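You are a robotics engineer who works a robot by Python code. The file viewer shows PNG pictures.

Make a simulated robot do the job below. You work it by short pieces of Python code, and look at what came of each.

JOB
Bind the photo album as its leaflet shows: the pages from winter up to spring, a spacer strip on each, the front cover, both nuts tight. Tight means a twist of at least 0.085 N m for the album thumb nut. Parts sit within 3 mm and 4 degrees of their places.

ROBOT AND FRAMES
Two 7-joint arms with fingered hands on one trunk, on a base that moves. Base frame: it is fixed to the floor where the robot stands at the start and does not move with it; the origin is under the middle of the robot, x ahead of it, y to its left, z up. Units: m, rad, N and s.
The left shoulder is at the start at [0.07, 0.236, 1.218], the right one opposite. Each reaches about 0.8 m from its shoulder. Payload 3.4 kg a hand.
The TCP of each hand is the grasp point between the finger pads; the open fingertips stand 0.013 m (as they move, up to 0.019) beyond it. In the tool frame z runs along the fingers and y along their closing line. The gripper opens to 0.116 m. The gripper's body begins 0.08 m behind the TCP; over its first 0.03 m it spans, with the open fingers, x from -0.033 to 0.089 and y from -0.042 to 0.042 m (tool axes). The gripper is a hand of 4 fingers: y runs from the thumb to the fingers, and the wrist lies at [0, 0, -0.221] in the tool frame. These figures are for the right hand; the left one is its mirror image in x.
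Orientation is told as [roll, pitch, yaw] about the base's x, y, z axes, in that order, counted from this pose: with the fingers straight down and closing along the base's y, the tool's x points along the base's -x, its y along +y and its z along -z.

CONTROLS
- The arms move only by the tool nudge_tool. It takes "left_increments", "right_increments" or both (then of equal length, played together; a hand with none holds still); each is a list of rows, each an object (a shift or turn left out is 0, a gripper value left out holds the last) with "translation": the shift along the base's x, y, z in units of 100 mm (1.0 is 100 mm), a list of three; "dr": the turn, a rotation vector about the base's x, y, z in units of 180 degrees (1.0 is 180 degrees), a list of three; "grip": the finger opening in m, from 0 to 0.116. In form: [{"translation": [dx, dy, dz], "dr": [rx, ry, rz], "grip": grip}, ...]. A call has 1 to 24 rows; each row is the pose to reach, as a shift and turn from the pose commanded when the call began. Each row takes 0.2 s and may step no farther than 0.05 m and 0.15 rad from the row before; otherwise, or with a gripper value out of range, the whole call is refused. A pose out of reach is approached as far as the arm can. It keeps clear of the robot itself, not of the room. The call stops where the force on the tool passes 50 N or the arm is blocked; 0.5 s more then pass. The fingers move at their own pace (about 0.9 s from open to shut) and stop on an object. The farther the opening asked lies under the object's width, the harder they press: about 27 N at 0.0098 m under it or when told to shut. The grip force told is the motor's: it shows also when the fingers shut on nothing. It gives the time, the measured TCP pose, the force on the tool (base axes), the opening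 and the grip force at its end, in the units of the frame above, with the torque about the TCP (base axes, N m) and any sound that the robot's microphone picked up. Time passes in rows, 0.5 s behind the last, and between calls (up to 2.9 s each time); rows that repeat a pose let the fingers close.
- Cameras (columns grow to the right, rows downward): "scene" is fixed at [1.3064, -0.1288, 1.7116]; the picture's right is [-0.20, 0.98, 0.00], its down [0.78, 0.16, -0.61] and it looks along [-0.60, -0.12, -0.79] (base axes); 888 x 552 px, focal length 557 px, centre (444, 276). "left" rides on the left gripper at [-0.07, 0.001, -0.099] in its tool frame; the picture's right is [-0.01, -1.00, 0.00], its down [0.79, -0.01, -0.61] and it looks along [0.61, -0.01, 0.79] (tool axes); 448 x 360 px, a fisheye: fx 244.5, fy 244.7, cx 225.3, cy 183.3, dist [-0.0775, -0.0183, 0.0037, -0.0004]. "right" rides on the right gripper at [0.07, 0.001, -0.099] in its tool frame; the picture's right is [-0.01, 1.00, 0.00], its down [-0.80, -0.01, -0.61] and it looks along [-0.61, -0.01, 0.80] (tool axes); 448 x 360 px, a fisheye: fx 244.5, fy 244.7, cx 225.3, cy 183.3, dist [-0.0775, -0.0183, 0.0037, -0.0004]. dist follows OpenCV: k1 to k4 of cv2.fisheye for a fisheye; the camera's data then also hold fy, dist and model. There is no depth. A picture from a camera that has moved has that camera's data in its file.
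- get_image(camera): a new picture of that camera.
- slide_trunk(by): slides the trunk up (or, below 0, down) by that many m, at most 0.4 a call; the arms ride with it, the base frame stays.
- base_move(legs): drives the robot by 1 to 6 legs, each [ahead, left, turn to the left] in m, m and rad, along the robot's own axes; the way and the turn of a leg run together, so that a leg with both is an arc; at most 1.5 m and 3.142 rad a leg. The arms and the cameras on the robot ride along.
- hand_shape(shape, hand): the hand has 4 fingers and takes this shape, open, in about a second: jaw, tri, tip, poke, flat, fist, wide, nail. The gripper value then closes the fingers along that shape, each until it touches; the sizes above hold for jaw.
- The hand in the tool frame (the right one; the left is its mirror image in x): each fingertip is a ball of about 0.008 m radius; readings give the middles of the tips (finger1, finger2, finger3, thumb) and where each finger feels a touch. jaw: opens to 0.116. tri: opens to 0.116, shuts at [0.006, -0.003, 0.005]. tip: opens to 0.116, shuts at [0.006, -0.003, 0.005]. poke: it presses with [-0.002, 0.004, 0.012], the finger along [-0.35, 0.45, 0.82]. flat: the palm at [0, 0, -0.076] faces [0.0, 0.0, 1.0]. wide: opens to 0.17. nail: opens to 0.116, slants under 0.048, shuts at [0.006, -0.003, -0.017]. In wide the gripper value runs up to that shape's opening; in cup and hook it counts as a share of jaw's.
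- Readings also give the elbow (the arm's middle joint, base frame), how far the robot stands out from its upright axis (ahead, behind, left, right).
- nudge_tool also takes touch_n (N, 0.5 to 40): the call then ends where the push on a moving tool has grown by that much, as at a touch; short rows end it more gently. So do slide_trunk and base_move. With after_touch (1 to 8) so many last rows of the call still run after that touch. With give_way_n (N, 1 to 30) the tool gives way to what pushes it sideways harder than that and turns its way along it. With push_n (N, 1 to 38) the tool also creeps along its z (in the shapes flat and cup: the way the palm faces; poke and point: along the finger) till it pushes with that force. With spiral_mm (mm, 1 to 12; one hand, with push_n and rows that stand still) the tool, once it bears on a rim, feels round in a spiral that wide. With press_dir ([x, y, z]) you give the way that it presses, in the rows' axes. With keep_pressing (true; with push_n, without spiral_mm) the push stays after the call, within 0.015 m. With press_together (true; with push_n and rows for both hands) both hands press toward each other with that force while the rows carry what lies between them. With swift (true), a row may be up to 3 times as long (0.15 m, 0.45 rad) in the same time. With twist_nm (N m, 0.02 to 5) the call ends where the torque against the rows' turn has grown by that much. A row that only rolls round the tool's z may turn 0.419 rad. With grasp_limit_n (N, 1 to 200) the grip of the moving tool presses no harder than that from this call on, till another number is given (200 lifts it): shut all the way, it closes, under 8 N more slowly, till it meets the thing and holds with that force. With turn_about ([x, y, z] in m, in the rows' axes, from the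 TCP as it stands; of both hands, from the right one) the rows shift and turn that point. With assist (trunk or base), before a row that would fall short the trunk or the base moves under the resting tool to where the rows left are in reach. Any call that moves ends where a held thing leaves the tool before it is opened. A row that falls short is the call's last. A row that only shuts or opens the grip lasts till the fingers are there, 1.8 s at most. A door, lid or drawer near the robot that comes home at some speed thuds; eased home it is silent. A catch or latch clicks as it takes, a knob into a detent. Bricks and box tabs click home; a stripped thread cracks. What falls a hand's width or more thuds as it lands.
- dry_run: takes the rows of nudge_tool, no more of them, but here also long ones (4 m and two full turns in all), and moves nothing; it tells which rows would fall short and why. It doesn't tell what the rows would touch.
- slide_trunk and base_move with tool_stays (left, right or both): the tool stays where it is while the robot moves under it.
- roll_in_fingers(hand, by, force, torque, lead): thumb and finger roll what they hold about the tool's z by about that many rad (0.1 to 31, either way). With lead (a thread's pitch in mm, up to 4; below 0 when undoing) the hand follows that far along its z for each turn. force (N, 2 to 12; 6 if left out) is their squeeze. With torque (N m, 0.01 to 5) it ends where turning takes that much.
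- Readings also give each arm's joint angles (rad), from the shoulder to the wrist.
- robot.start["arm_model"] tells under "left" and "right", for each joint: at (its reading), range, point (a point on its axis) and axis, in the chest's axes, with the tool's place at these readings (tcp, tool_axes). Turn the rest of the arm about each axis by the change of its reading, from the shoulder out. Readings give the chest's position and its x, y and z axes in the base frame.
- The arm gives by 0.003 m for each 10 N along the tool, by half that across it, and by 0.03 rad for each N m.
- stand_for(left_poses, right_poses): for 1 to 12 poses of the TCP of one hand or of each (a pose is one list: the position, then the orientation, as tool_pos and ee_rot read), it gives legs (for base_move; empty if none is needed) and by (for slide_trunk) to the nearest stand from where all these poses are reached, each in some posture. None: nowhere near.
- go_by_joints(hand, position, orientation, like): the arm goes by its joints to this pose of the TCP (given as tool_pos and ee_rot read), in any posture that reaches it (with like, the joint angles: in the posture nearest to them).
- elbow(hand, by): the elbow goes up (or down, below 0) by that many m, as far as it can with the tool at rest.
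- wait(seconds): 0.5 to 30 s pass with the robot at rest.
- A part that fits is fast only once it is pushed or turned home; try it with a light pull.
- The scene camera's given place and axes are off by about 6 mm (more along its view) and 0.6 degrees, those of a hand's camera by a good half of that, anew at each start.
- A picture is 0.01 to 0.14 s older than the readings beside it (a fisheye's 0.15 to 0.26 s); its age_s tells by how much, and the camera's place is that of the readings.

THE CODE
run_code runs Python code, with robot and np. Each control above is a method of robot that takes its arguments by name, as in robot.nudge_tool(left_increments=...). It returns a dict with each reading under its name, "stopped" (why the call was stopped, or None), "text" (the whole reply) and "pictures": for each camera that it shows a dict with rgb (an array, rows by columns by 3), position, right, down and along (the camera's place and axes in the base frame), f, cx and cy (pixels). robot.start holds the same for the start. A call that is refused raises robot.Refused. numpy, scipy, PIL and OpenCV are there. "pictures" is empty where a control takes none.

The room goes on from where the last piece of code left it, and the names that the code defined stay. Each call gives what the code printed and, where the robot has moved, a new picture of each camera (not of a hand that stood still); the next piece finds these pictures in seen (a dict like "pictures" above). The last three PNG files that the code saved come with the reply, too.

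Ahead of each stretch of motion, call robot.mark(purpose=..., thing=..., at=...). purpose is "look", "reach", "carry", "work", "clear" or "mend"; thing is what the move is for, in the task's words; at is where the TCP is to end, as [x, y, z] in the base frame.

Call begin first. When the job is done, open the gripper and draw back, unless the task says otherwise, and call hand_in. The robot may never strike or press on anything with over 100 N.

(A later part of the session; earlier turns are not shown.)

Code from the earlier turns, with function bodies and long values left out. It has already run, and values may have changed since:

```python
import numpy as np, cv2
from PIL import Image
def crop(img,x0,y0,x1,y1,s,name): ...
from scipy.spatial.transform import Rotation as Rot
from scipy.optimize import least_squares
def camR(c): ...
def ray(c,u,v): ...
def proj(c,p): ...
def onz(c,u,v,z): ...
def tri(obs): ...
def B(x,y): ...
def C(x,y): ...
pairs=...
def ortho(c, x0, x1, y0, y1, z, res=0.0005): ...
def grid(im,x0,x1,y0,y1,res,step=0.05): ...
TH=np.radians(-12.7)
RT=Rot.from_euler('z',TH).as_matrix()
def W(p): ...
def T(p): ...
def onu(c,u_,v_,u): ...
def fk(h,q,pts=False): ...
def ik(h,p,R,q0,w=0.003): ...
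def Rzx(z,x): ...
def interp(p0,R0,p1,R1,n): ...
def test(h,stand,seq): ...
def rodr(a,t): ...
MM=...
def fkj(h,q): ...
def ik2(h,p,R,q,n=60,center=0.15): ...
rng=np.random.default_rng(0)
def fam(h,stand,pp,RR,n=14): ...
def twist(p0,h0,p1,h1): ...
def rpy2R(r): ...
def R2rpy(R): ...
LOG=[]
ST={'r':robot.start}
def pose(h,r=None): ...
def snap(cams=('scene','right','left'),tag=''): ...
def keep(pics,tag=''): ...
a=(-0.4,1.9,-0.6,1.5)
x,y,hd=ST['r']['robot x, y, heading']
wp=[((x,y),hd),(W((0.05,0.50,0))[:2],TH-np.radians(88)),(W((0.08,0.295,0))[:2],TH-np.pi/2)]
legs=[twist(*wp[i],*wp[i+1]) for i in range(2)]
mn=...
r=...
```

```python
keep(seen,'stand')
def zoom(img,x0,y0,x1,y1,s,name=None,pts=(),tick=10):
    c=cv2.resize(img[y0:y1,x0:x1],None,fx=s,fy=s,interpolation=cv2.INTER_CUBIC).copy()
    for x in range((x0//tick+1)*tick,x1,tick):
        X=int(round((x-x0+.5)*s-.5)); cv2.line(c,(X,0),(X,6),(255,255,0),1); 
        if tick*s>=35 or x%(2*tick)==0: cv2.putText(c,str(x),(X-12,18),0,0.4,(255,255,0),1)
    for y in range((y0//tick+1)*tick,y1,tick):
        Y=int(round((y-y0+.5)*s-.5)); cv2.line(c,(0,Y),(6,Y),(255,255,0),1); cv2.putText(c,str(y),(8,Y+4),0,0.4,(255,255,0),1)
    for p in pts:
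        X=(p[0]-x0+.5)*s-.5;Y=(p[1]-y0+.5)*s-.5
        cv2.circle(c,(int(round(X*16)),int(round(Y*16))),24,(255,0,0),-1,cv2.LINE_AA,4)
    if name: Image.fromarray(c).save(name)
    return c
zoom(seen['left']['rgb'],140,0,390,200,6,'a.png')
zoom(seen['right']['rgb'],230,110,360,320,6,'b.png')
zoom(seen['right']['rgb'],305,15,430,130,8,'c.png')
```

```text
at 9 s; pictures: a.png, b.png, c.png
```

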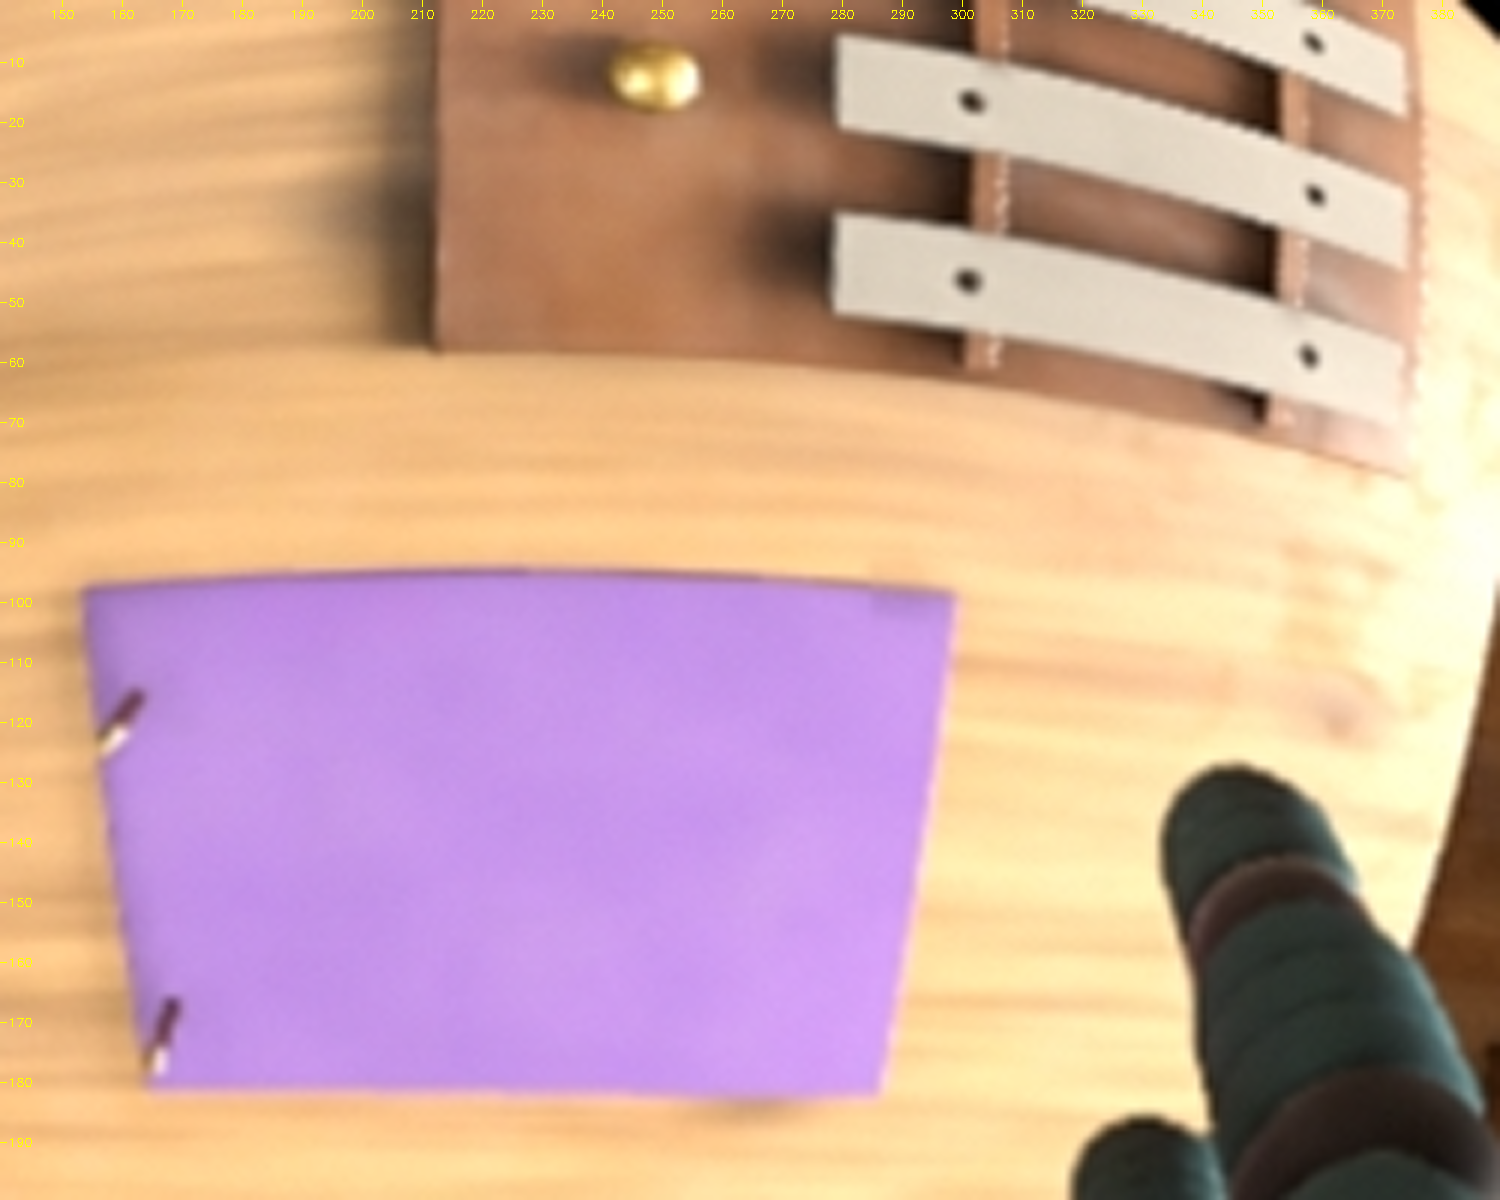

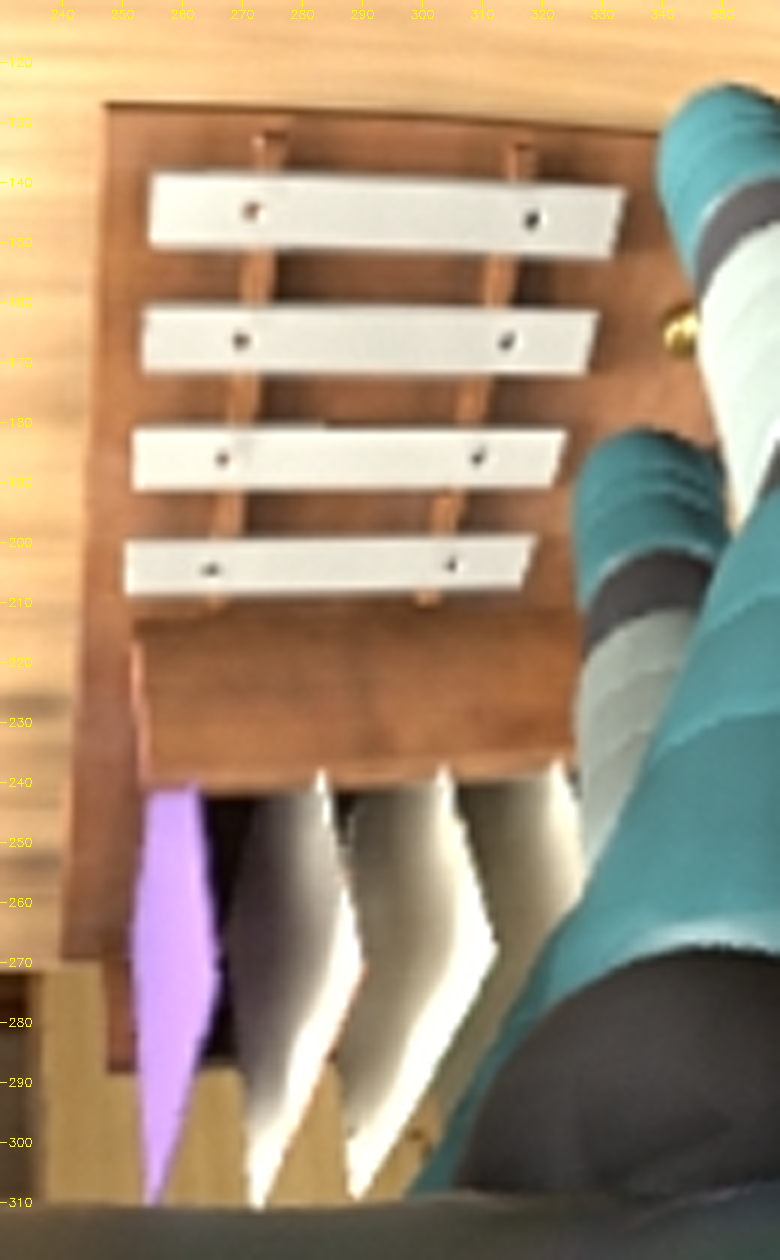

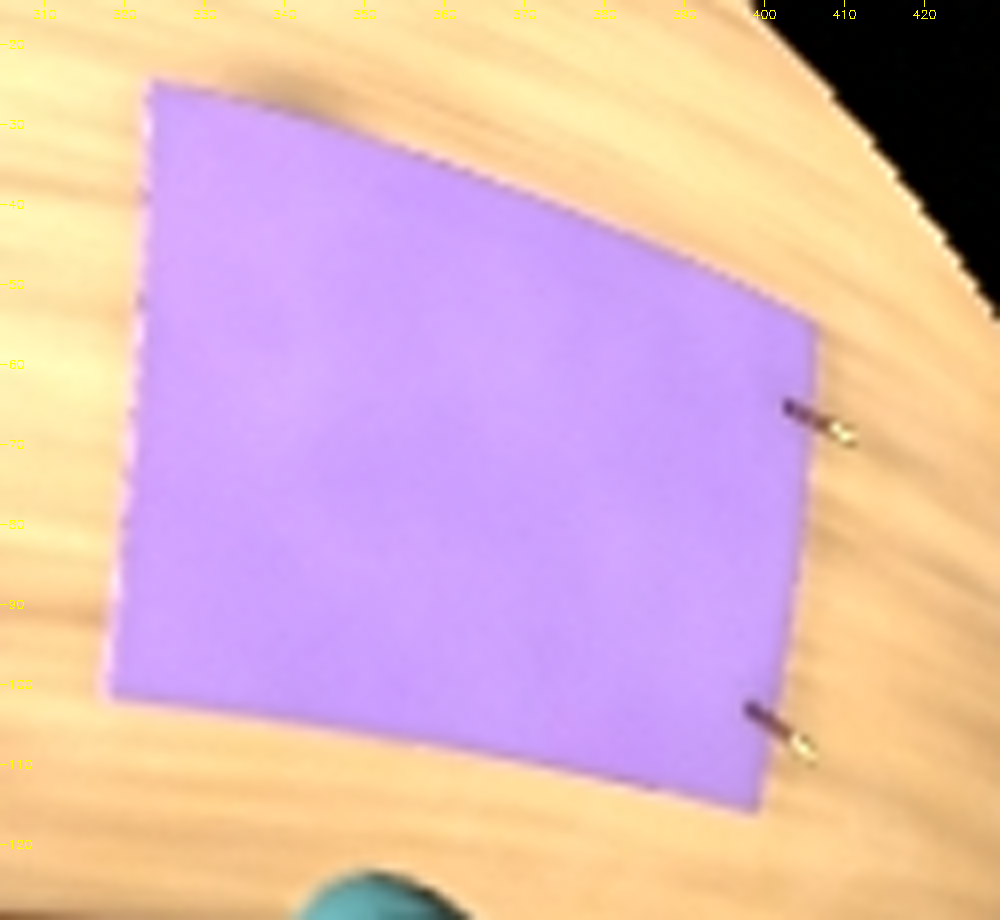

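```python
def getpic(tag,cam):
    for e in LOG:
        if e['tag']==tag and e['cam']==cam: return e['pic']
OBS=[]  # (tag,cam,name,u,v)
def addobs(tag,cam,d,x0=0,y0=0,s=1):
    for k,(a,b) in d.items(): OBS.append((tag,cam,k,x0+(a+.5)/s-.5,y0+(b+.5)/s-.5))
addobs('start','scene',{k:v[0] for k,v in pairs.items() if k not in('covTR','leafc')},240,120,4)
addobs('start','scene',dict(backNL=(1292,750),backFL=(1157,1105),covTR=(611,172)),240,120,4)
addobs('start','scene',dict(sumTL=(95,490),winTL=(190,393),sprTL=(280,293),autTL=(365,204)),240,120,7)
addobs('start','right',{k:v[1] for k,v in pairs.items() if k not in('covTR','leafc')},40,90,4)
addobs('start','left',dict(trayNL=(941,111),s4h1=(1019,63),s3h1=(1094,105),s2h1=(1159,149),s1h1=(1214,194)),0,0,3)
addobs('arc','right',dict(trayNL=(477,841),trayFL=(788,1024),backNR=(731,883),backNL=(946,706),s4h1=(511,929),s4h2=(632,998),s3h1=(456,977),s3h2=(575,1038),s2h1=(398,1015),s2h2=(519,1073),s1h1=(345,1056),nut2=(658,1066),nut1=(617,1125)),130,20,4.5)
addobs('stand','left',dict(backFR=(82,591),backNR=(957,597),backNL=(881,1094),backFL=(146,1088),post1b=(137,695),post2b=(173,1004),post1t=(103,755),post2t=(157,1073),s4h2=(968,280),s4h1=(1309,355),s3h2=(972,101),s3h1=(1316,194),s2h1=(1313,42),nut2=(655,78),trayFL=(435,350),trayNL=(1408,474)),140,0,6)
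addobs('stand','right',dict(trayNL=(105,104),s4h1=(251,210),s4h2=(532,219),s3h1=(241,341),s3h2=(507,342),s2h1=(222,458),s2h2=(478,458),s1h1=(211,570),s1h2=(452,565),covTR=(219,978),autTR=(366,960),sprTR=(497,947)),230,110,6)
addobs('stand','right',dict(backNL=(148,79),backFL=(819,325),backFR=(757,812),backNR=(107,696),post2b=(789,406),post2t=(856,438),post1b=(751,709),post1t=(816,755)),305,15,8)
CAL={c:np.zeros(6) for c in ('scene','right','left')}
def fix(pic,cam,d=None,e=None):
    d=CAL[cam] if d is None else d
    if e is not None: d=d+e
    R=camR(pic); c=dict(pic); c['position']=np.array(pic['position'])+R@d[:3]; R2=R@Rot.from_rotvec(d[3:]).as_matrix()
    c['right'],c['down'],c['along']=R2.T; return c
PT={}; PE={}
def BA(verbose=True,sig=0.4):
    names=sorted({o[2] for o in OBS}); names=[n for n in names if len({(o[0],o[1]) for o in OBS if o[2]==n})>1]
    views=sorted({(o[0],o[1]) for o in OBS}); 
    for n in names:
        if n not in PT: PT[n]=tri([(getpic(o[0],o[1]),o[3],o[4]) for o in OBS if o[2]==n])[0]
    cams=['scene','right','left']; ob=[o for o in OBS if o[2] in names]
    vi={v:([names.index(o[2]) for o in ob if (o[0],o[1])==v],np.array([o[3:5] for o in ob if (o[0],o[1])==v])) for v in views}
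    pics={v:getpic(*v) for v in views}
    x0=np.r_[np.concatenate([CAL[c] for c in cams]),np.concatenate([PE.get(v,np.zeros(6)) for v in views]),np.concatenate([PT[n] for n in names])]
    def f(x):
        cal=x[:18].reshape(3,6); pe=x[18:18+6*len(views)].reshape(-1,6); pts=x[18+6*len(views):].reshape(-1,3); res=[]
        for i,v in enumerate(views):
            c=fix(pics[v],v[1],cal[cams.index(v[1])],pe[i]); res.append(((proj(c,pts[vi[v][0]])-vi[v][1])/sig).ravel())
        res.append(cal[0]/np.r_[.005,.005,.008,.008,.008,.008]); res.append((cal[1:]/np.r_[.003,.003,.003,.005,.005,.005]).ravel())
        for i,v in enumerate(views): res.append(pe[i]/(1e-5 if v[1]=='scene' else np.r_[.0006,.0006,.0006,.002,.002,.002]))
        return np.concatenate(res)
    s=least_squares(f,x0,loss='soft_l1',f_scale=2,x_scale=0.003); x=s.x
    for i,c in enumerate(cams): CAL[c]=x[6*i:6*i+6].copy()
    for i,v in enumerate(views): PE[v]=x[18+6*i:24+6*i].copy()
    for i,n in enumerate(names): PT[n]=x[18+6*len(views)+3*i:][:3].copy()
    if verbose:
        print('cost',s.cost,len(ob)); 
        for c in cams: print(c,CAL[c])
        for v in views: print(v,PE[v])
        for o in ob:
            e=proj(fix(pics[o[:2]],o[1],e=PE[o[:2]]),PT[o[2]])-o[3:5]
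            if np.linalg.norm(e)>1.0: print('big',o[:3],e)
        for n in names: print(n,T(PT[n]))
BA()
```

```text
cost 50.83764882017955 105
scene [-0.0055  0.0015 -0.006   0.0032  0.0007 -0.002 ]
right [-0.0028  0.0005 -0.0022  0.0008 -0.0021 -0.0052]
left [ 0.0029 -0.0005  0.0026  0.0022 -0.0016  0.0009]
('arc', 'right') [-0.0001  0.0002 -0.     -0.0015 -0.0002  0.0003]
('stand', 'left') [-0.      0.0001  0.0003 -0.0005 -0.0012  0.0006]
('stand', 'right') [-0.0002  0.0001 -0.0001 -0.      0.0004 -0.0008]
('start', 'left') [ 0.0002 -0.0001 -0.0002  0.0008  0.001  -0.0004]
('start', 'right') [ 0.0001 -0.0003  0.      0.0017 -0.0005 -0.0003]
('start', 'scene') [-0.  0. -0.  0.  0. -0.]
big ('stand', 'right', 'sprTR') [-1.0752  0.4738]
autTR [-0.1494 -0.3482  0.9562]
backFL [0.1056 0.0697 0.8014]
backFR [ 0.1055 -0.0791  0.7993]
backNL [-0.1065  0.0698  0.8   ]
backNR [-0.1062 -0.0792  0.7994]
covTL [-0.1956 -0.558   0.9549]
covTR [-0.1958 -0.3467  0.9575]
covhole [-0.1959 -0.5486  0.9249]
nut1 [-0.0012 -0.266   0.8112]
nut2 [-0.028  -0.2046  0.8111]
post1b [ 0.0942 -0.0502  0.7995]
post1t [ 0.0943 -0.0494  0.8323]
post2b [0.0943 0.0414 0.8009]
post2t [0.093  0.0409 0.8322]
s1h1 [-0.1889 -0.3044  0.8161]
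s1h2 [-0.0975 -0.3042  0.8156]
s2h1 [-0.1882 -0.2554  0.8154]
s2h2 [-0.0973 -0.256   0.8151]
s3h1 [-0.1876 -0.2084  0.8162]
s3h2 [-0.0968 -0.2083  0.8159]
s4h1 [-0.1886 -0.1626  0.8156]
s4h2 [-0.0973 -0.1628  0.8158]
sprTR [-0.1051 -0.3483  0.9556]
sumTR [-0.0143 -0.3483  0.9567]
trayFL [ 0.0184 -0.1358  0.803 ]
trayNL [-0.2329 -0.1365  0.8024]
winTR [-0.062  -0.3488  0.9557]
at 9 s; pictures: none, as the robot has not moved
```

```python
def chest(r=None):
    r=r or ST['r']; return np.array(r['chest position']),Rot.from_matrix(np.array(r['chest axes']).T).as_matrix()
def toChest(pT,RT_):
    o,Rc=chest(); return (W(pT)-o)@Rc,Rc.T@RT@RT_
def fkT(h,q):
    o,Rc=chest(); p,R,L,_=fkj(h,q); return T(o+Rc@p),RT.T@Rc@R,T(o+L@Rc.T)
def poseT(h,r=None):
    p,R=pose(h,r); return T(p),RT.T@R
print(poseT('right'),fkT('right',ST['r']['right_joint angles'])[0])
def fam2(h,pT,R_,n=16):
    p,R=toChest(pT,R_); rg=MM[h]['rg']; out=[]
    for k in range(n):
        q0=np.r_[rng.uniform(0,1.5),rng.uniform(0,1.2),rng.uniform(-1.3,1.3),1.5,rng.uniform(-2.5,2.5),rng.uniform(-1.5,1.5),rng.uniform(-2.5,2.5)]
        q,e,L=ik2(h,p,R,q0)
        if e<0.002 and not any(np.abs(q-o[0]).max()<0.4 for o in out): out.append((q,np.min(np.minimum(q-rg[:,0],rg[:,1]-q))))
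    out=sorted(out,key=lambda o:-o[1])
    for q,m in out: print('     ',q.round(2),'m %.2f'%m,fkT(h,q)[2][3].round(2))
    return [o[0] for o in out]
t_=np.radians(44)
Robs=Rzx((-np.sin(t_),0,-np.cos(t_)),(np.cos(t_),0,-np.sin(t_))); pobs=np.array([0.185,-0.0045,0.853])
ql=fam2('left',pobs,Robs)
ql2=fam2('left',pobs+[0.02,0,0.08],Robs)
BETA=np.radians(8)
Rrack=Rzx((0,-np.cos(BETA),-np.sin(BETA)),(0,0,1))
qr=fam2('right',(-0.075,-0.24,0.97),Rrack)
def sweep(h,q1):
    q0=np.array(ST['r'][h+'_joint angles'])
    for s in np.linspace(0,1,9):
        p,R,L=fkT(h,q0+(q1-q0)*s); print(p.round(3),'z',R[:,2].round(2),'wrist',L[5].round(2),'elbow',L[3].round(2))
sweep('left',ql2[0]); print(); sweep('right',qr[0])
```

```text
(array([-0.2674, -0.0306,  1.0959]), array([[ 0.0015,  1.    ,  0.002 ],
       [ 1.    , -0.0016,  0.002 ],
       [ 0.002 ,  0.002 , -1.    ]])) [-0.2658 -0.0284  1.0966]
      [-0.19  0.95 -0.41  2.21  1.36 -1.05  0.55] m 0.30 [0.53 0.23 1.05]
      [ 0.31  1.23 -1.    2.21  1.52 -0.72  0.6 ] m 0.30 [0.56 0.18 1.11]
      [ 0.19  1.2  -0.86  2.21 -1.65  0.77 -2.54] m 0.30 [0.56 0.19 1.1 ]
      [-0.71  2.41  0.01  2.39  0.53  0.3   2.19] m 0.13 [0.5  0.07 1.35]
      [-0.23  1.12 -0.16  2.39  1.56 -1.11  0.66] m 0.13 [0.56 0.23 1.09]
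      [-0.07  1.32 -0.38  2.39 -1.48  0.91 -2.49] m 0.13 [0.58 0.2  1.14]
      [ 0.82  1.47 -1.31  2.39  1.79 -0.73  0.61] m 0.13 [0.58 0.18 1.19]
      [ 0.59  1.46 -1.08  2.39 -1.37  0.75 -2.52] m 0.13 [0.58 0.18 1.18]
      [-0.01  0.5  -0.62  2.09  2.35  0.83 -0.4 ] m 0.42 [-0.28  0.21  0.97]
      [-0.3  -0.17 -0.2   2.09 -0.45 -0.4   1.8 ] m 0.23 [-0.11  0.28  0.95]
      [ 1.01  0.86 -1.75  2.09 -0.57 -1.33 -2.86] m 0.14 [-0.35  0.06  1.11]
[ 0.004 -0.107  1.036] z [ 0. -0. -1.] wrist [ 0.   -0.11  1.26] elbow [ 0.3  -0.05  1.2 ]
[ 0.031 -0.079  1.016] z [-0.38  0.38 -0.85] wrist [ 0.11 -0.16  1.2 ] elbow [ 0.38 -0.03  1.14]
[ 0.076 -0.073  1.02 ] z [-0.71  0.45 -0.54] wrist [ 0.23 -0.17  1.14] elbow [0.46 0.03 1.09]
[ 0.138 -0.079  1.028] z [-0.91  0.3  -0.3 ] wrist [ 0.34 -0.15  1.09] elbow [0.52 0.1  1.09]
[ 0.202 -0.086  1.035] z [-0.98  0.06 -0.2 ] wrist [ 0.42 -0.1   1.08] elbow [0.56 0.16 1.13]
[ 0.247 -0.09   1.038] z [-0.96 -0.13 -0.25] wrist [ 0.46 -0.06  1.09] elbow [0.59 0.2  1.19]
[ 0.259 -0.087  1.027] z [-0.9  -0.22 -0.38] wrist [ 0.46 -0.04  1.11] elbow [0.58 0.19 1.27]
[ 0.239 -0.066  0.99 ] z [-0.81 -0.18 -0.56] wrist [ 0.42 -0.03  1.11] elbow [0.55 0.14 1.33]
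[ 0.205 -0.004  0.933] z [-0.69 -0.   -0.72] wrist [ 0.36 -0.    1.09] elbow [0.5  0.07 1.35]

[-0.266 -0.028  1.097] z [-0.  0. -1.] wrist [-0.27 -0.03  1.32] elbow [-0.42  0.24  1.32]
[-0.152  0.012  1.097] z [ 0.54  0.26 -0.8 ] wrist [-0.27 -0.05  1.27] elbow [-0.43  0.22  1.27]
[-0.077  0.032  1.163] z [ 0.87  0.41 -0.28] wrist [-0.27 -0.06  1.22] elbow [-0.43  0.2   1.22]
[-0.063  0.011  1.249] z [0.88 0.35 0.34] wrist [-0.26 -0.07  1.17] elbow [-0.43  0.19  1.17]
[-0.101 -0.051  1.302] z [0.61 0.08 0.79] wrist [-0.24 -0.07  1.13] elbow [-0.41  0.18  1.12]
[-0.156 -0.134  1.286] z [ 0.22 -0.32  0.92] wrist [-0.21 -0.06  1.08] elbow [-0.39  0.18  1.07]
[-0.186 -0.209  1.202] z [-0.08 -0.7   0.71] wrist [-0.17 -0.05  1.05] elbow [-0.36  0.18  1.03]
[-0.16  -0.248  1.08 ] z [-0.17 -0.94  0.28] wrist [-0.12 -0.04  1.02] elbow [-0.32  0.19  1.  ]
[-0.075 -0.24   0.97 ] z [-0.   -0.99 -0.14] wrist [-0.08 -0.02  1.  ] elbow [-0.28  0.21  0.97]
at 9 s; pictures: none, as the robot has not moved
```

```python
Rrack=Rzx((0,-np.cos(BETA),-np.sin(BETA)),(0,0,-1))
qr=fam2('right',(-0.064,-0.27,0.935),Rrack)
CMD={h:poseT(h) for h in ('left','right')}   # commanded poses in the table frame
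def rowsfor(h,poses,grips=None):
    p0,R0_=CMD[h]; rows=[]
    for i,(p,R) in enumerate(poses):
        row=dict(translation=(RT@(np.array(p)-p0)*10).tolist(),dr=(RT@Rot.from_matrix(R@R0_.T).as_rotvec()/np.pi).tolist())
        if grips is not None and grips[i] is not None: row['grip']=float(grips[i])
        rows.append(row)
    return rows
from scipy.interpolate import PchipInterpolator
from scipy.spatial.transform import Slerp
def path(h,wps,n=None,vmax=0.042,wmax=0.135,ease=True,start=None):
    pts=[start or CMD[h]]+[(np.array(p,float),R) for p,R in wps]
    d=[max(np.linalg.norm(b[0]-a[0])/vmax,np.linalg.norm(Rot.from_matrix(b[1]@a[1].T).as_rotvec())/wmax,1e-3) for a,b in zip(pts,pts[1:])]
    t=np.r_[0,np.cumsum(d)]
    f=PchipInterpolator(t,np.array([p for p,_ in pts])); sl=Slerp(t,Rot.from_matrix(np.array([R for _,R in pts])))
    tt=np.linspace(0,t[-1],600); PP=f(tt); RR=sl(tt)
    ds=np.maximum(np.linalg.norm(np.diff(PP,axis=0),axis=1)/vmax,(RR[1:]*RR[:-1].inv()).magnitude()/wmax); s=np.r_[0,np.cumsum(ds)]
    m=n or int(np.ceil(s[-1]+(1 if ease else 0)-1e-6)); m=max(m,1)
    wts=np.ones(m)
    if ease and m>=3: wts[0]=0.6; wts[-1]=0.4
    ss=np.cumsum(wts)/wts.sum()*s[-1]; ti=np.clip(np.interp(ss,s,tt),0,t[-1])
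    return [(f(x),sl(x).as_matrix()) for x in ti]
pl=path('left',[((0.13,-0.04,0.96),Slerp([0,1],Rot.from_matrix([CMD['left'][1],Robs]))(0.7).as_matrix()),(pobs,Robs)])
pr=path('right',[((-0.064,-0.27,0.935),Rrack)])
print(len(pl),len(pr))
d=robot.dry_run(left_increments=rowsfor('left',pl)); print(d['text'])
d=robot.dry_run(right_increments=rowsfor('right',pr)); print(d['text']); print(d.keys())
sweep('right',np.array([0.,0.5,-0.62,2.0,-0.79,-0.83,-0.4]))
```

```text
[-0.02  0.3  -0.53  1.88 -0.89 -0.65 -0.42] m 0.63 [-0.23  0.21  0.95]
      [-0.15  0.01 -0.31  1.88  2.33  0.43  2.35] m 0.42 [-0.15  0.24  0.94]
      [ 0.75  0.75 -1.47  1.88  2.47  1.18 -2.93] m 0.07 [-0.33  0.08  1.06]
14 12
every row is in reach
left fingertips at the last pose, as now bent (base frame): [[0.883, -0.219, 0.863], [0.91, -0.225, 0.836], [0.939, -0.097, 0.836], [0.913, -0.09, 0.863]]
right hand would fall short: row 6, 7, 8, 9, 10, 11, 12 (row 6: joint 4 at its end (1 is at the shoulder); short by 0.031 m and 0.14 rad; another posture of the arm reaches the last pose; with assist the robot looks for a place from which the rows are in reach)
right fingertips at the last pose, as now bent (base frame): [[0.677, -0.38, 0.916], [0.676, -0.385, 0.954], [0.547, -0.356, 0.954], [0.548, -0.351, 0.916]]
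dict_keys(['stopped', 'text', 'right hand would fall short', 'right fingertips at the last pose, as now bent (base frame)', 'pictures'])
[-0.266 -0.028  1.097] z [-0.  0. -1.] wrist [-0.27 -0.03  1.32] elbow [-0.42  0.24  1.32]
[-0.193 -0.074  1.071] z [ 0.37 -0.12 -0.92] wrist [-0.27 -0.05  1.27] elbow [-0.43  0.22  1.27]
[-0.128 -0.117  1.069] z [ 0.66 -0.25 -0.71] wrist [-0.28 -0.06  1.23] elbow [-0.43  0.2   1.22]
[-0.085 -0.159  1.08 ] z [ 0.82 -0.39 -0.42] wrist [-0.27 -0.07  1.17] elbow [-0.43  0.19  1.17]
[-0.067 -0.2    1.089] z [ 0.81 -0.56 -0.15] wrist [-0.25 -0.08  1.12] elbow [-0.41  0.18  1.12]
[-0.068 -0.237  1.082] z [ 0.67 -0.74  0.03] wrist [-0.22 -0.07  1.07] elbow [-0.39  0.18  1.07]
[-0.081 -0.261  1.052] z [ 0.44 -0.89  0.09] wrist [-0.18 -0.06  1.03] elbow [-0.36  0.18  1.03]
[-0.092 -0.267  1.   ] z [ 0.18 -0.98  0.  ] wrist [-0.13 -0.05  1.  ] elbow [-0.32  0.19  1.  ]
[-0.091 -0.248  0.934] z [-0.04 -0.98 -0.2 ] wrist [-0.08 -0.03  0.98] elbow [-0.28  0.2   0.97]
at 9 s; pictures: scene
```

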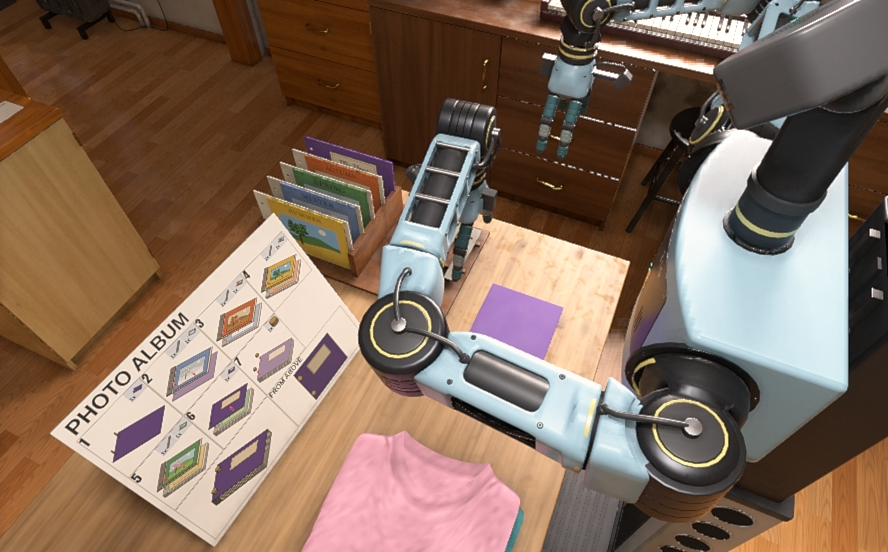

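```python
def ikT(h,p,R,q0,center=0.0):
    a,b=toChest(p,R); q,e,_=ik2(h,a,b,q0,center=center); return q,e
def jpath(h,q0,q1,pa,pb,n=10):
    # joint-linear way, bent so that it starts at pose pa and ends at pose pb
    A=fkT(h,q0);Bq=fkT(h,q1); out=[]
    dpa,dRa=pa[0]-A[0],Rot.from_matrix(pa[1]@A[1].T).as_rotvec(); dpb,dRb=pb[0]-Bq[0],Rot.from_matrix(pb[1]@Bq[1].T).as_rotvec()
    for s in np.arange(1,n+1)/n:
        p,R,_=fkT(h,q0+(q1-q0)*s); out.append((p+dpa*(1-s)+dpb*s,Rot.from_rotvec(dRa*(1-s)+dRb*s).as_matrix()@R))
    return out
AL=np.radians(12)
def Rplace(al,yaw=0,roll=0):
    # page axes: e1 toward the holes, e2 toward the page's bottom edge; same grip as in the rack
    Rpage_r=Rzx((0,-1,0),(0,0,-1)); Rpage_p=Rzx((np.cos(al),0,-np.sin(al)),(0,1,0))
    return Rot.from_euler('z',yaw).as_matrix()@Rot.from_euler('x',roll).as_matrix()@Rpage_p@Rpage_r.T@Rrack
q0=np.array(ST['r']['right_joint angles']); pre=(np.array([-0.066,-0.285,0.93]),Rrack)
q1,e=ikT('right',*pre,np.array([0.3,0.6,-0.9,1.88,-0.8,-0.8,-0.4])); print(q1,e,fkT('right',q1)[2][3])
lift=(np.array([-0.062,-0.33,1.085]),Rrack); q2,e=ikT('right',*lift,q1); print(q2,e,fkT('right',q2)[2][3])
plc=(np.array([-0.085,-0.04,0.90]),Rplace(AL)); q3,e=ikT('right',*plc,np.array([0.21,1.11,-0.89,1.65,-0.56,1.13,1.08])); print(q3,e,fkT('right',q3)[2][3])
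w1=jpath('right',q0,q1,CMD['right'],pre,8); w2=[(np.array([-0.062,-0.365,0.915]),Rrack),(np.array([-0.062,-0.365,1.0]),Rrack),lift]; w3=jpath('right',q2,q3,lift,plc,8)
print(robot.dry_run(right_increments=rowsfor('right',w1))['text'])
print(robot.dry_run(right_increments=rowsfor('right',w1+w2+w3))['text'])
def pagecorners(p,R):
    Rp=R@Rrack.T
    return np.array([p+Rp@np.array([0,a,b]) for a in (0.017,-0.193) for b in (0.041,-0.107)])
for p,R in w3: print(p.round(3),R[:,2].round(2),pagecorners(p,R)[[1,2,3]].round(2).tolist())
```

```text
[ 0.2212  0.5198 -0.8053  1.8187 -0.8499 -0.8284 -0.1513] 2.5185918727602007e-16 [-0.2777  0.1528  0.981 ]
[ 0.5262  0.5001 -0.717   1.9798 -0.3483 -1.0386 -0.5823] 2.5175842540524757e-16 [-0.2744  0.0827  1.0137]
[ 0.271   1.1535 -0.8756  1.6882 -0.562   1.1728  1.1697] 8.513270531959755e-17 [-0.4008  0.1737  1.097 ]
every row is in reach
right fingertips at the last pose, as now bent (base frame): [[0.672, -0.394, 0.911], [0.671, -0.399, 0.949], [0.542, -0.37, 0.949], [0.543, -0.365, 0.911]]
right hand would fall short: row 10, 11, 12, 13, 14, 15, 16, 17, 18, 19 (row 10: the arm would meet the other arm; short by 0.048 m and 0.0 rad; another posture of the arm reaches the last pose; with assist the robot looks for a place from which the rows are in reach)
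right fingertips at the last pose, as now bent (base frame): [[0.663, -0.118, 0.965], [0.66, -0.156, 0.963], [0.633, -0.15, 0.834], [0.636, -0.112, 0.835]]
[-0.046 -0.333  1.075] [ 0.17 -0.98 -0.05] [[-0.03, -0.32, 0.97], [-0.02, -0.52, 1.13], [-0.0, -0.53, 0.99]]
[-0.029 -0.324  1.058] [ 0.35 -0.94 -0.  ] [[-0.0, -0.31, 0.95], [0.02, -0.5, 1.12], [0.06, -0.51, 0.98]]
[-0.015 -0.302  1.033] [ 0.54 -0.84  0.  ] [[0.02, -0.28, 0.93], [0.06, -0.47, 1.1], [0.12, -0.46, 0.96]]
[-0.007 -0.268  1.003] [ 0.71 -0.71 -0.03] [[0.03, -0.22, 0.91], [0.1, -0.43, 1.06], [0.17, -0.38, 0.93]]
[-0.009 -0.223  0.971] [ 0.84 -0.53 -0.08] [[0.02, -0.16, 0.89], [0.13, -0.36, 1.0], [0.19, -0.28, 0.9]]
[-0.022 -0.168  0.939] [ 0.94 -0.32 -0.14] [[-0.0, -0.08, 0.88], [0.14, -0.28, 0.95], [0.19, -0.17, 0.87]]
[-0.047 -0.105  0.914] [ 0.98 -0.1  -0.19] [[-0.04, -0.0, 0.88], [0.13, -0.19, 0.9], [0.16, -0.05, 0.85]]
[-0.085 -0.04   0.9  ] [ 0.97  0.14 -0.21] [[-0.1, 0.07, 0.9], [0.1, -0.08, 0.86], [0.1, 0.07, 0.86]]
at 9 s; pictures: scene
```

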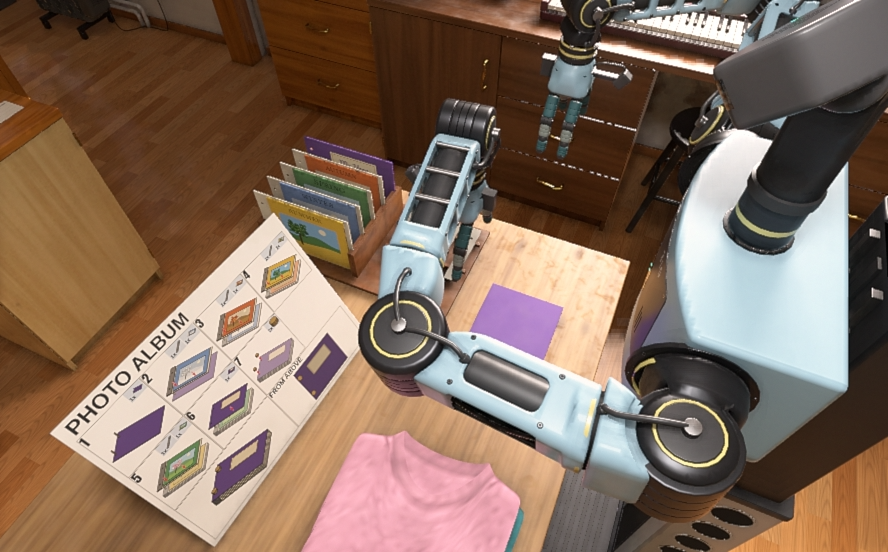

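```python
def show(r,hs=('right',)):
    print('t',r['time'],'stopped',r['stopped'])
    for h in hs:
        p,R=poseT(h,r); cp,cR=CMD[h]
        print(h,'pos',p,'err mm',((p-cp)*1000).round(1),'rot err',Rot.from_matrix(R@cR.T).as_rotvec().round(4),'F',(np.array(r[h+'_ft_force'])@RT).round(1),'M',(np.array(r[h+'_wrist_torque'])@RT).round(3),'w',r[h+'_width'],'gf',r[h+'_gripper_force'],'\n   q',r[h+'_joint angles'],'elbow',T(r[h+'_elbow']).round(3),'chest z',r['chest position'][2])
    known={'stopped','text','time','pictures','trunk travel left (down, up)','robot x, y, heading','stands out','chest position','chest axes'}
    for k,v in r.items():
        if k not in known and not any(k==h+s for h in('left','right') for s in('_tool_pos','_ee_rot','_ft_force','_wrist_torque','_width','_gripper_force','_shape','_fingertips','_joint angles','_elbow')): print('  *',k,v)
def move(right=None,left=None,rg=None,lg=None,tag=None,quiet=False,**kw):
    a={}
    if right is not None: a['right_increments']=rowsfor('right',right,rg)
    if left is not None: a['left_increments']=rowsfor('left',left,lg)
    r=robot.nudge_tool(**a,**kw); ST['r']=r
    for h,ps in (('right',right),('left',left)):
        if ps is not None: CMD[h]=(np.array(ps[-1][0],float),ps[-1][1])
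    if not quiet or r['stopped']: show(r,[h for h,ps in (('right',right),('left',left)) if ps is not None])
    return r
pr=path('right',w1); print(len(pr))
n=max(len(pr),14)
pr=path('right',w1,n=n)
pl=path('left',[((0.13,-0.04,0.96),Slerp([0,1],Rot.from_matrix([CMD['left'][1],Robs]))(0.7).as_matrix()),(pobs,Robs)],n=n)
d=robot.dry_run(left_increments=rowsfor('left',pl),right_increments=rowsfor('right',pr)); print(d['text'])
if 'every row is in reach' in d['text']:
    robot.mark(purpose='reach',thing='winter page',at=W(pre[0]).tolist())
    r=move(right=pr,left=pl,rg=list(np.linspace(0.11,0.032,n)))
```

```text
21
every row is in reach
left fingertips at the last pose, as now bent (base frame): [[0.883, -0.219, 0.863], [0.91, -0.225, 0.836], [0.939, -0.097, 0.836], [0.913, -0.09, 0.863]]
right fingertips at the last pose, as now bent (base frame): [[0.672, -0.394, 0.911], [0.671, -0.399, 0.949], [0.542, -0.37, 0.949], [0.543, -0.365, 0.911]]
t 14.5 stopped None
right pos [-0.065  -0.2835  0.9307] err mm [1.  1.5 0.7] rot err [ 0.0011 -0.0041  0.0002] F [-0.1 -0.  -0.3] M [ 0.031 -0.003 -0.01 ] w 0.0306 gf 0.1 
   q [0.529, 0.689, -1.197, 1.829, -0.75, -1.033, 0.093] elbow [-0.312  0.103  1.03 ] chest z 1.2188
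left pos [ 0.1861 -0.0038  0.853 ] err mm [1.1 0.7 0. ] rot err [-0.0021  0.0031 -0.0018] F [0.3 0.4 0.5] M [-0.005 -0.022 -0.01 ] w 0.1158 gf 0.0 
   q [0.841, 1.285, -1.58, 2.224, -1.527, 0.555, -2.539] elbow [0.57  0.15  1.149] chest z 1.2188
  * left joints allow a turn about the tool's z of [0.349, -5.585]
  * right joints allow a turn about the tool's z of [4.014, -3.84]
at 14 s; pictures: scene, right, left
```

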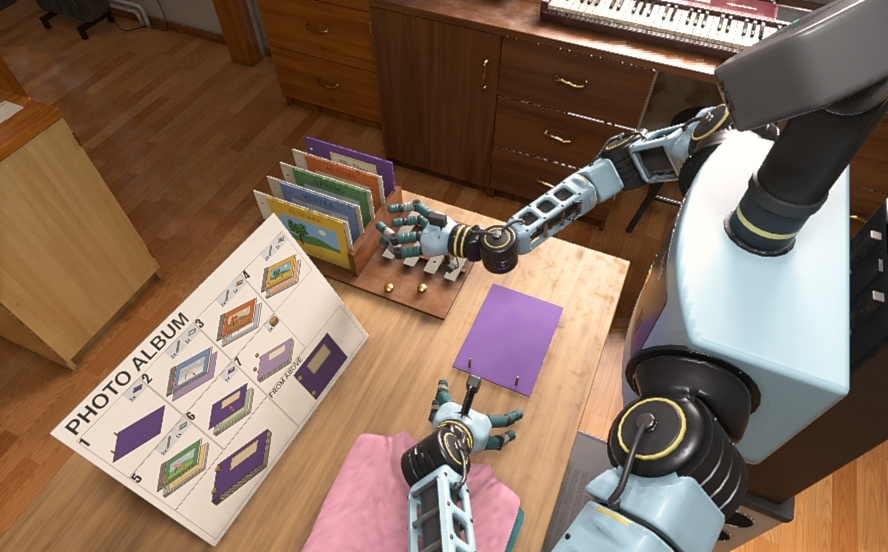

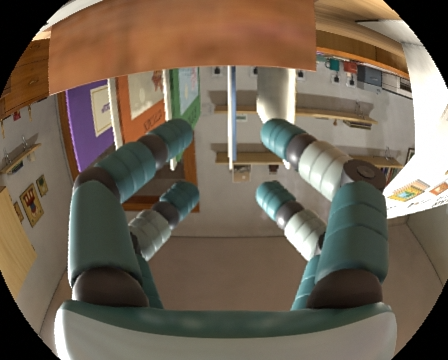

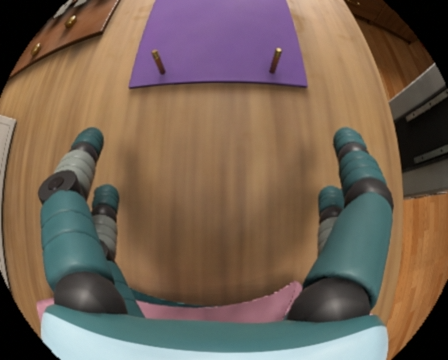

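```python
keep(seen,'pre1')
zoom(seen['scene']['rgb'],330,170,530,300,6,'a.png')
c=fix(seen['right'],'right')
zoom(seen['right']['rgb'],40,0,400,260,4,'b.png',pts=[proj(c,PT[k]) for k in('winTR','sprTR','sumTR','autTR','covTR')])
c=fix(seen['left'],'left')
zoom(seen['left']['rgb'],115,20,325,100,7,'c.png',pts=[proj(c,PT[k]) for k in('post1t','post2t','post1b','post2b','backFL','backFR')])
print(ST['r']['right_fingertips'])
```

```text
[[0.0189, 0.0231, 0.0051], [-0.0191, 0.0233, 0.0051], [-0.019, -0.0229, 0.0049], [0.0192, -0.0242, 0.0053]]
at 14 s; pictures: a.png, b.png, c.png
```

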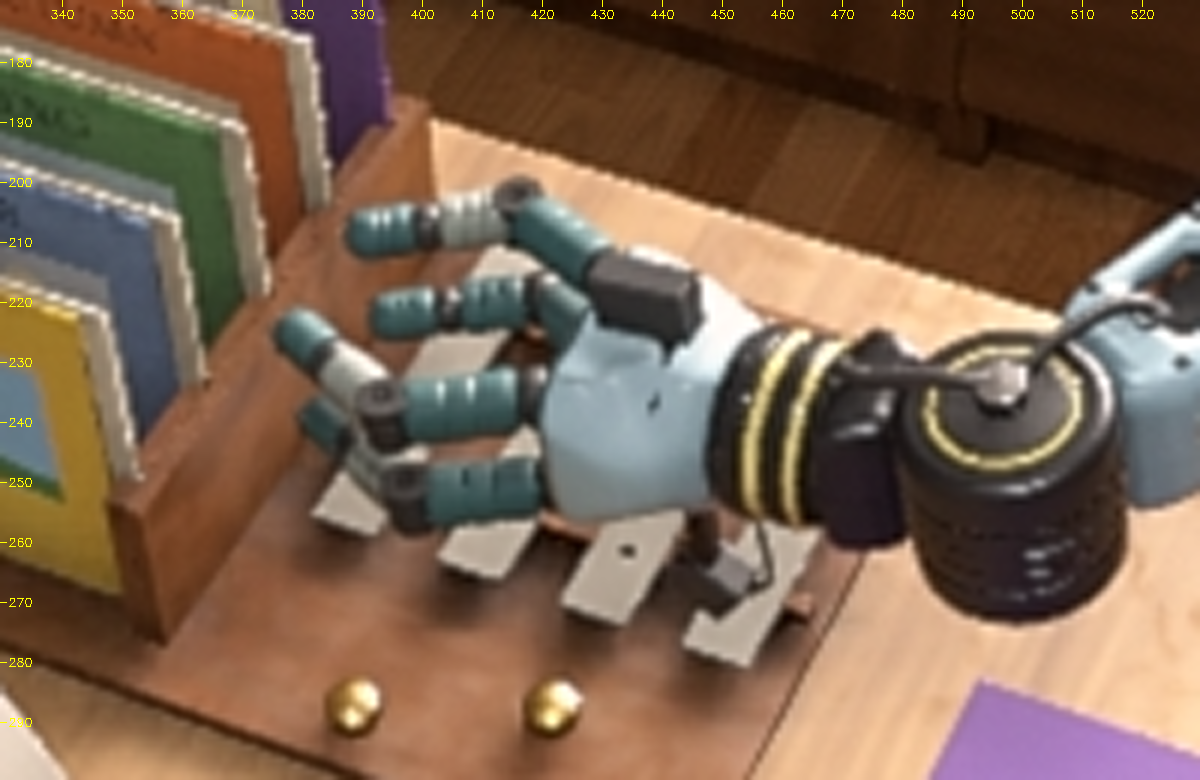

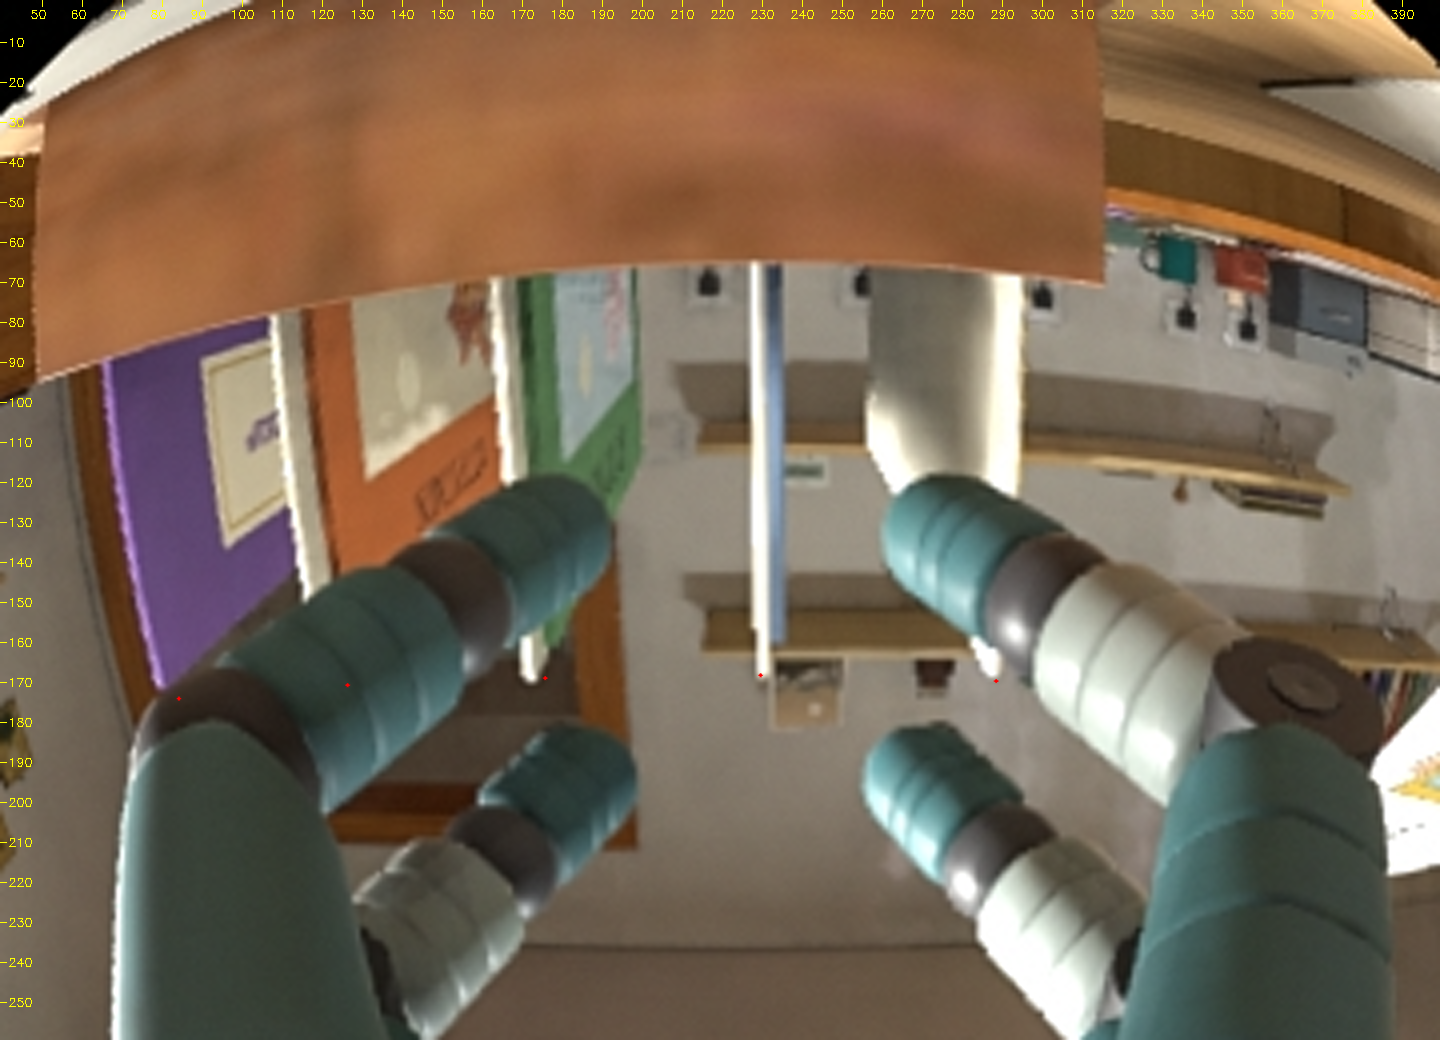

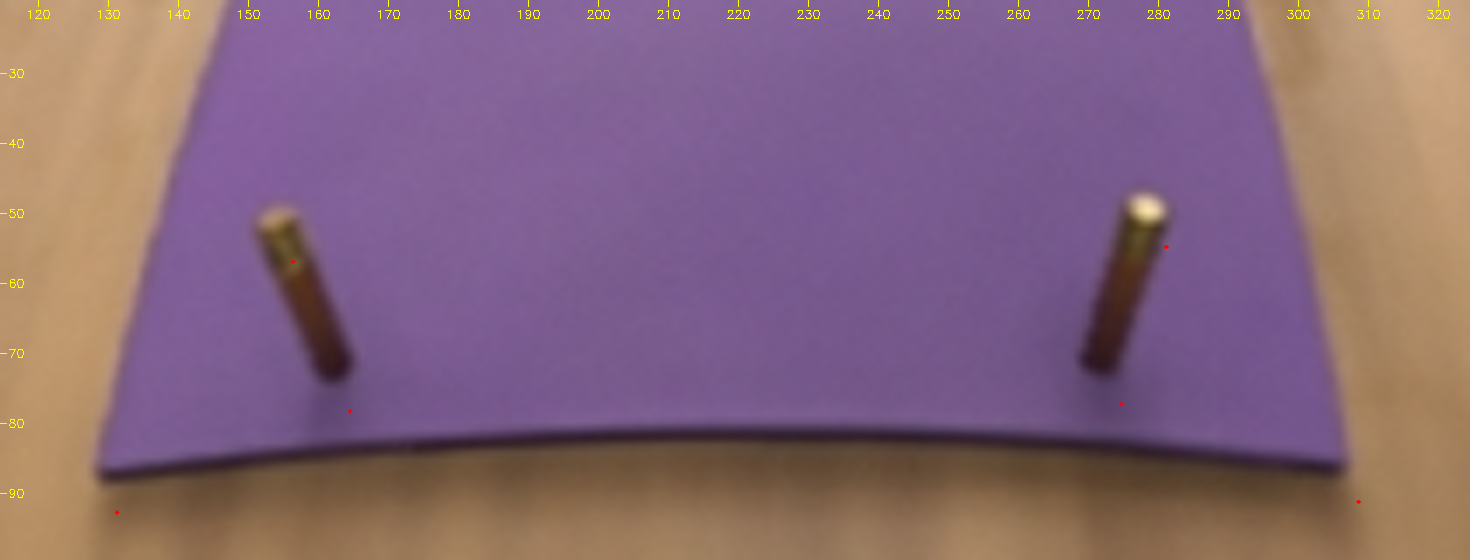

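```python
addobs('pre1','left',dict(post1t=(278,219),post2t=(1146,208),post1b=(335,366),post2b=(1099,360),backFR=(98,470),backFL=(1347,463)),115,20,7)
addobs('pre1','right',dict(winTR=(762,683),sprTR=(531,685),covTR=(160,690),wallN=(36,384),wallF=(1104,286)),40,0,4)
addobs('start','scene',dict(wallN=(645,268),wallF=(457,545)),240,120,4)
addobs('stand','right',dict(wallN=(133,650)),230,110,6)
zoom(seen['left']['rgb'],0,0,130,80,8,'a.png')
zoom(seen['left']['rgb'],50,110,400,230,4,'b.png')
BA()
c=fix(seen['scene'],'scene'); p,R=pose('right')
def onplane(c,u,v,p0,n):
    o,d=ray(c,u,v); return o+d*((p0-o)@n)/(d@n)
for nm,uv in dict(f3tip=(391.5,208),f3j=(401,206.5),f3k=(416,202.5),f3b=(430,214),f2tip=(379.5,225),f2j=(384,229.5),f2k=(392.5,235.5),f2b=(418,234)).items():
    print(nm,(onplane(c,*uv,p+R@[-0.019,0,0],R[:,0])-p)@R)
```

```text
cost 160.99683397352047 119
scene [-0.0062  0.0012  0.0026  0.0052  0.0022 -0.0034]
right [-0.0026  0.0011 -0.0006 -0.0003 -0.0009 -0.0048]
left [ 0.0039  0.0004  0.003   0.0028  0.     -0.0003]
('arc', 'right') [-0.0002  0.0004  0.     -0.0025 -0.0009  0.0004]
('pre1', 'left') [-0.0001  0.0002  0.0002 -0.0005  0.0003 -0.0008]
('pre1', 'right') [ 0.0001 -0.0002  0.0002  0.0005  0.0004  0.0004]
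('stand', 'left') [ 0.0001  0.0001  0.0002 -0.0004 -0.001   0.0017]
('stand', 'right') [-0.0005  0.0001 -0.0004  0.0002  0.0003 -0.0007]
('start', 'left') [ 0.0001 -0.0003 -0.0003  0.0014  0.0007 -0.0008]
('start', 'right') [ 0.0004 -0.0002  0.0001  0.0014  0.     -0.0008]
('start', 'scene') [-0.  0.  0.  0.  0. -0.]
big ('stand', 'right', 'covTR') [-0.9515 -1.8925]
big ('stand', 'right', 'sprTR') [-1.3422  0.4018]
big ('stand', 'right', 'wallN') [ 0.6641 19.0493]
autTR [-0.15   -0.3466  0.9575]
backFL [0.103  0.0686 0.8044]
backFR [ 0.1026 -0.0795  0.8029]
backNL [-0.1076  0.0683  0.803 ]
backNR [-0.1072 -0.0795  0.8024]
covTL [-0.1957 -0.5545  0.956 ]
covTR [-0.1979 -0.3459  0.9555]
covhole [-0.1959 -0.5451  0.9264]
nut1 [-0.0029 -0.2647  0.8141]
nut2 [-0.0294 -0.2038  0.814 ]
post1b [ 0.0913 -0.0506  0.8032]
post1t [ 0.0917 -0.0498  0.8351]
post2b [0.0915 0.0398 0.8041]
post2t [0.0907 0.0397 0.8345]
s1h1 [-0.1892 -0.3029  0.8189]
s1h2 [-0.0984 -0.3027  0.8184]
s2h1 [-0.1885 -0.2544  0.8182]
s2h2 [-0.0983 -0.2548  0.818 ]
s3h1 [-0.1879 -0.2078  0.8189]
s3h2 [-0.0977 -0.2076  0.8186]
s4h1 [-0.1889 -0.1623  0.8184]
s4h2 [-0.0982 -0.1624  0.8186]
sprTR [-0.1066 -0.3467  0.9569]
sumTR [-0.0156 -0.3464  0.9579]
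trayFL [ 0.0166 -0.1355  0.8061]
trayNL [-0.2329 -0.1364  0.8053]
wallF [-0.003  -0.3356  0.876 ]
wallN [-0.2167 -0.3394  0.8763]
winTR [-0.0613 -0.3467  0.957 ]
f3tip [-0.019  -0.0223  0.0049]
f3j [-0.019  -0.0314 -0.0111]
f3k [-0.019  -0.0501 -0.0342]
f3b [-0.019  -0.0283 -0.0744]
f2tip [-0.019   0.0265  0.0048]
f2j [-0.019   0.0347 -0.0094]
f2k [-0.019   0.0441 -0.0323]
f2b [-0.019   0.0266 -0.076 ]
at 14 s; pictures: a.png, b.png
```

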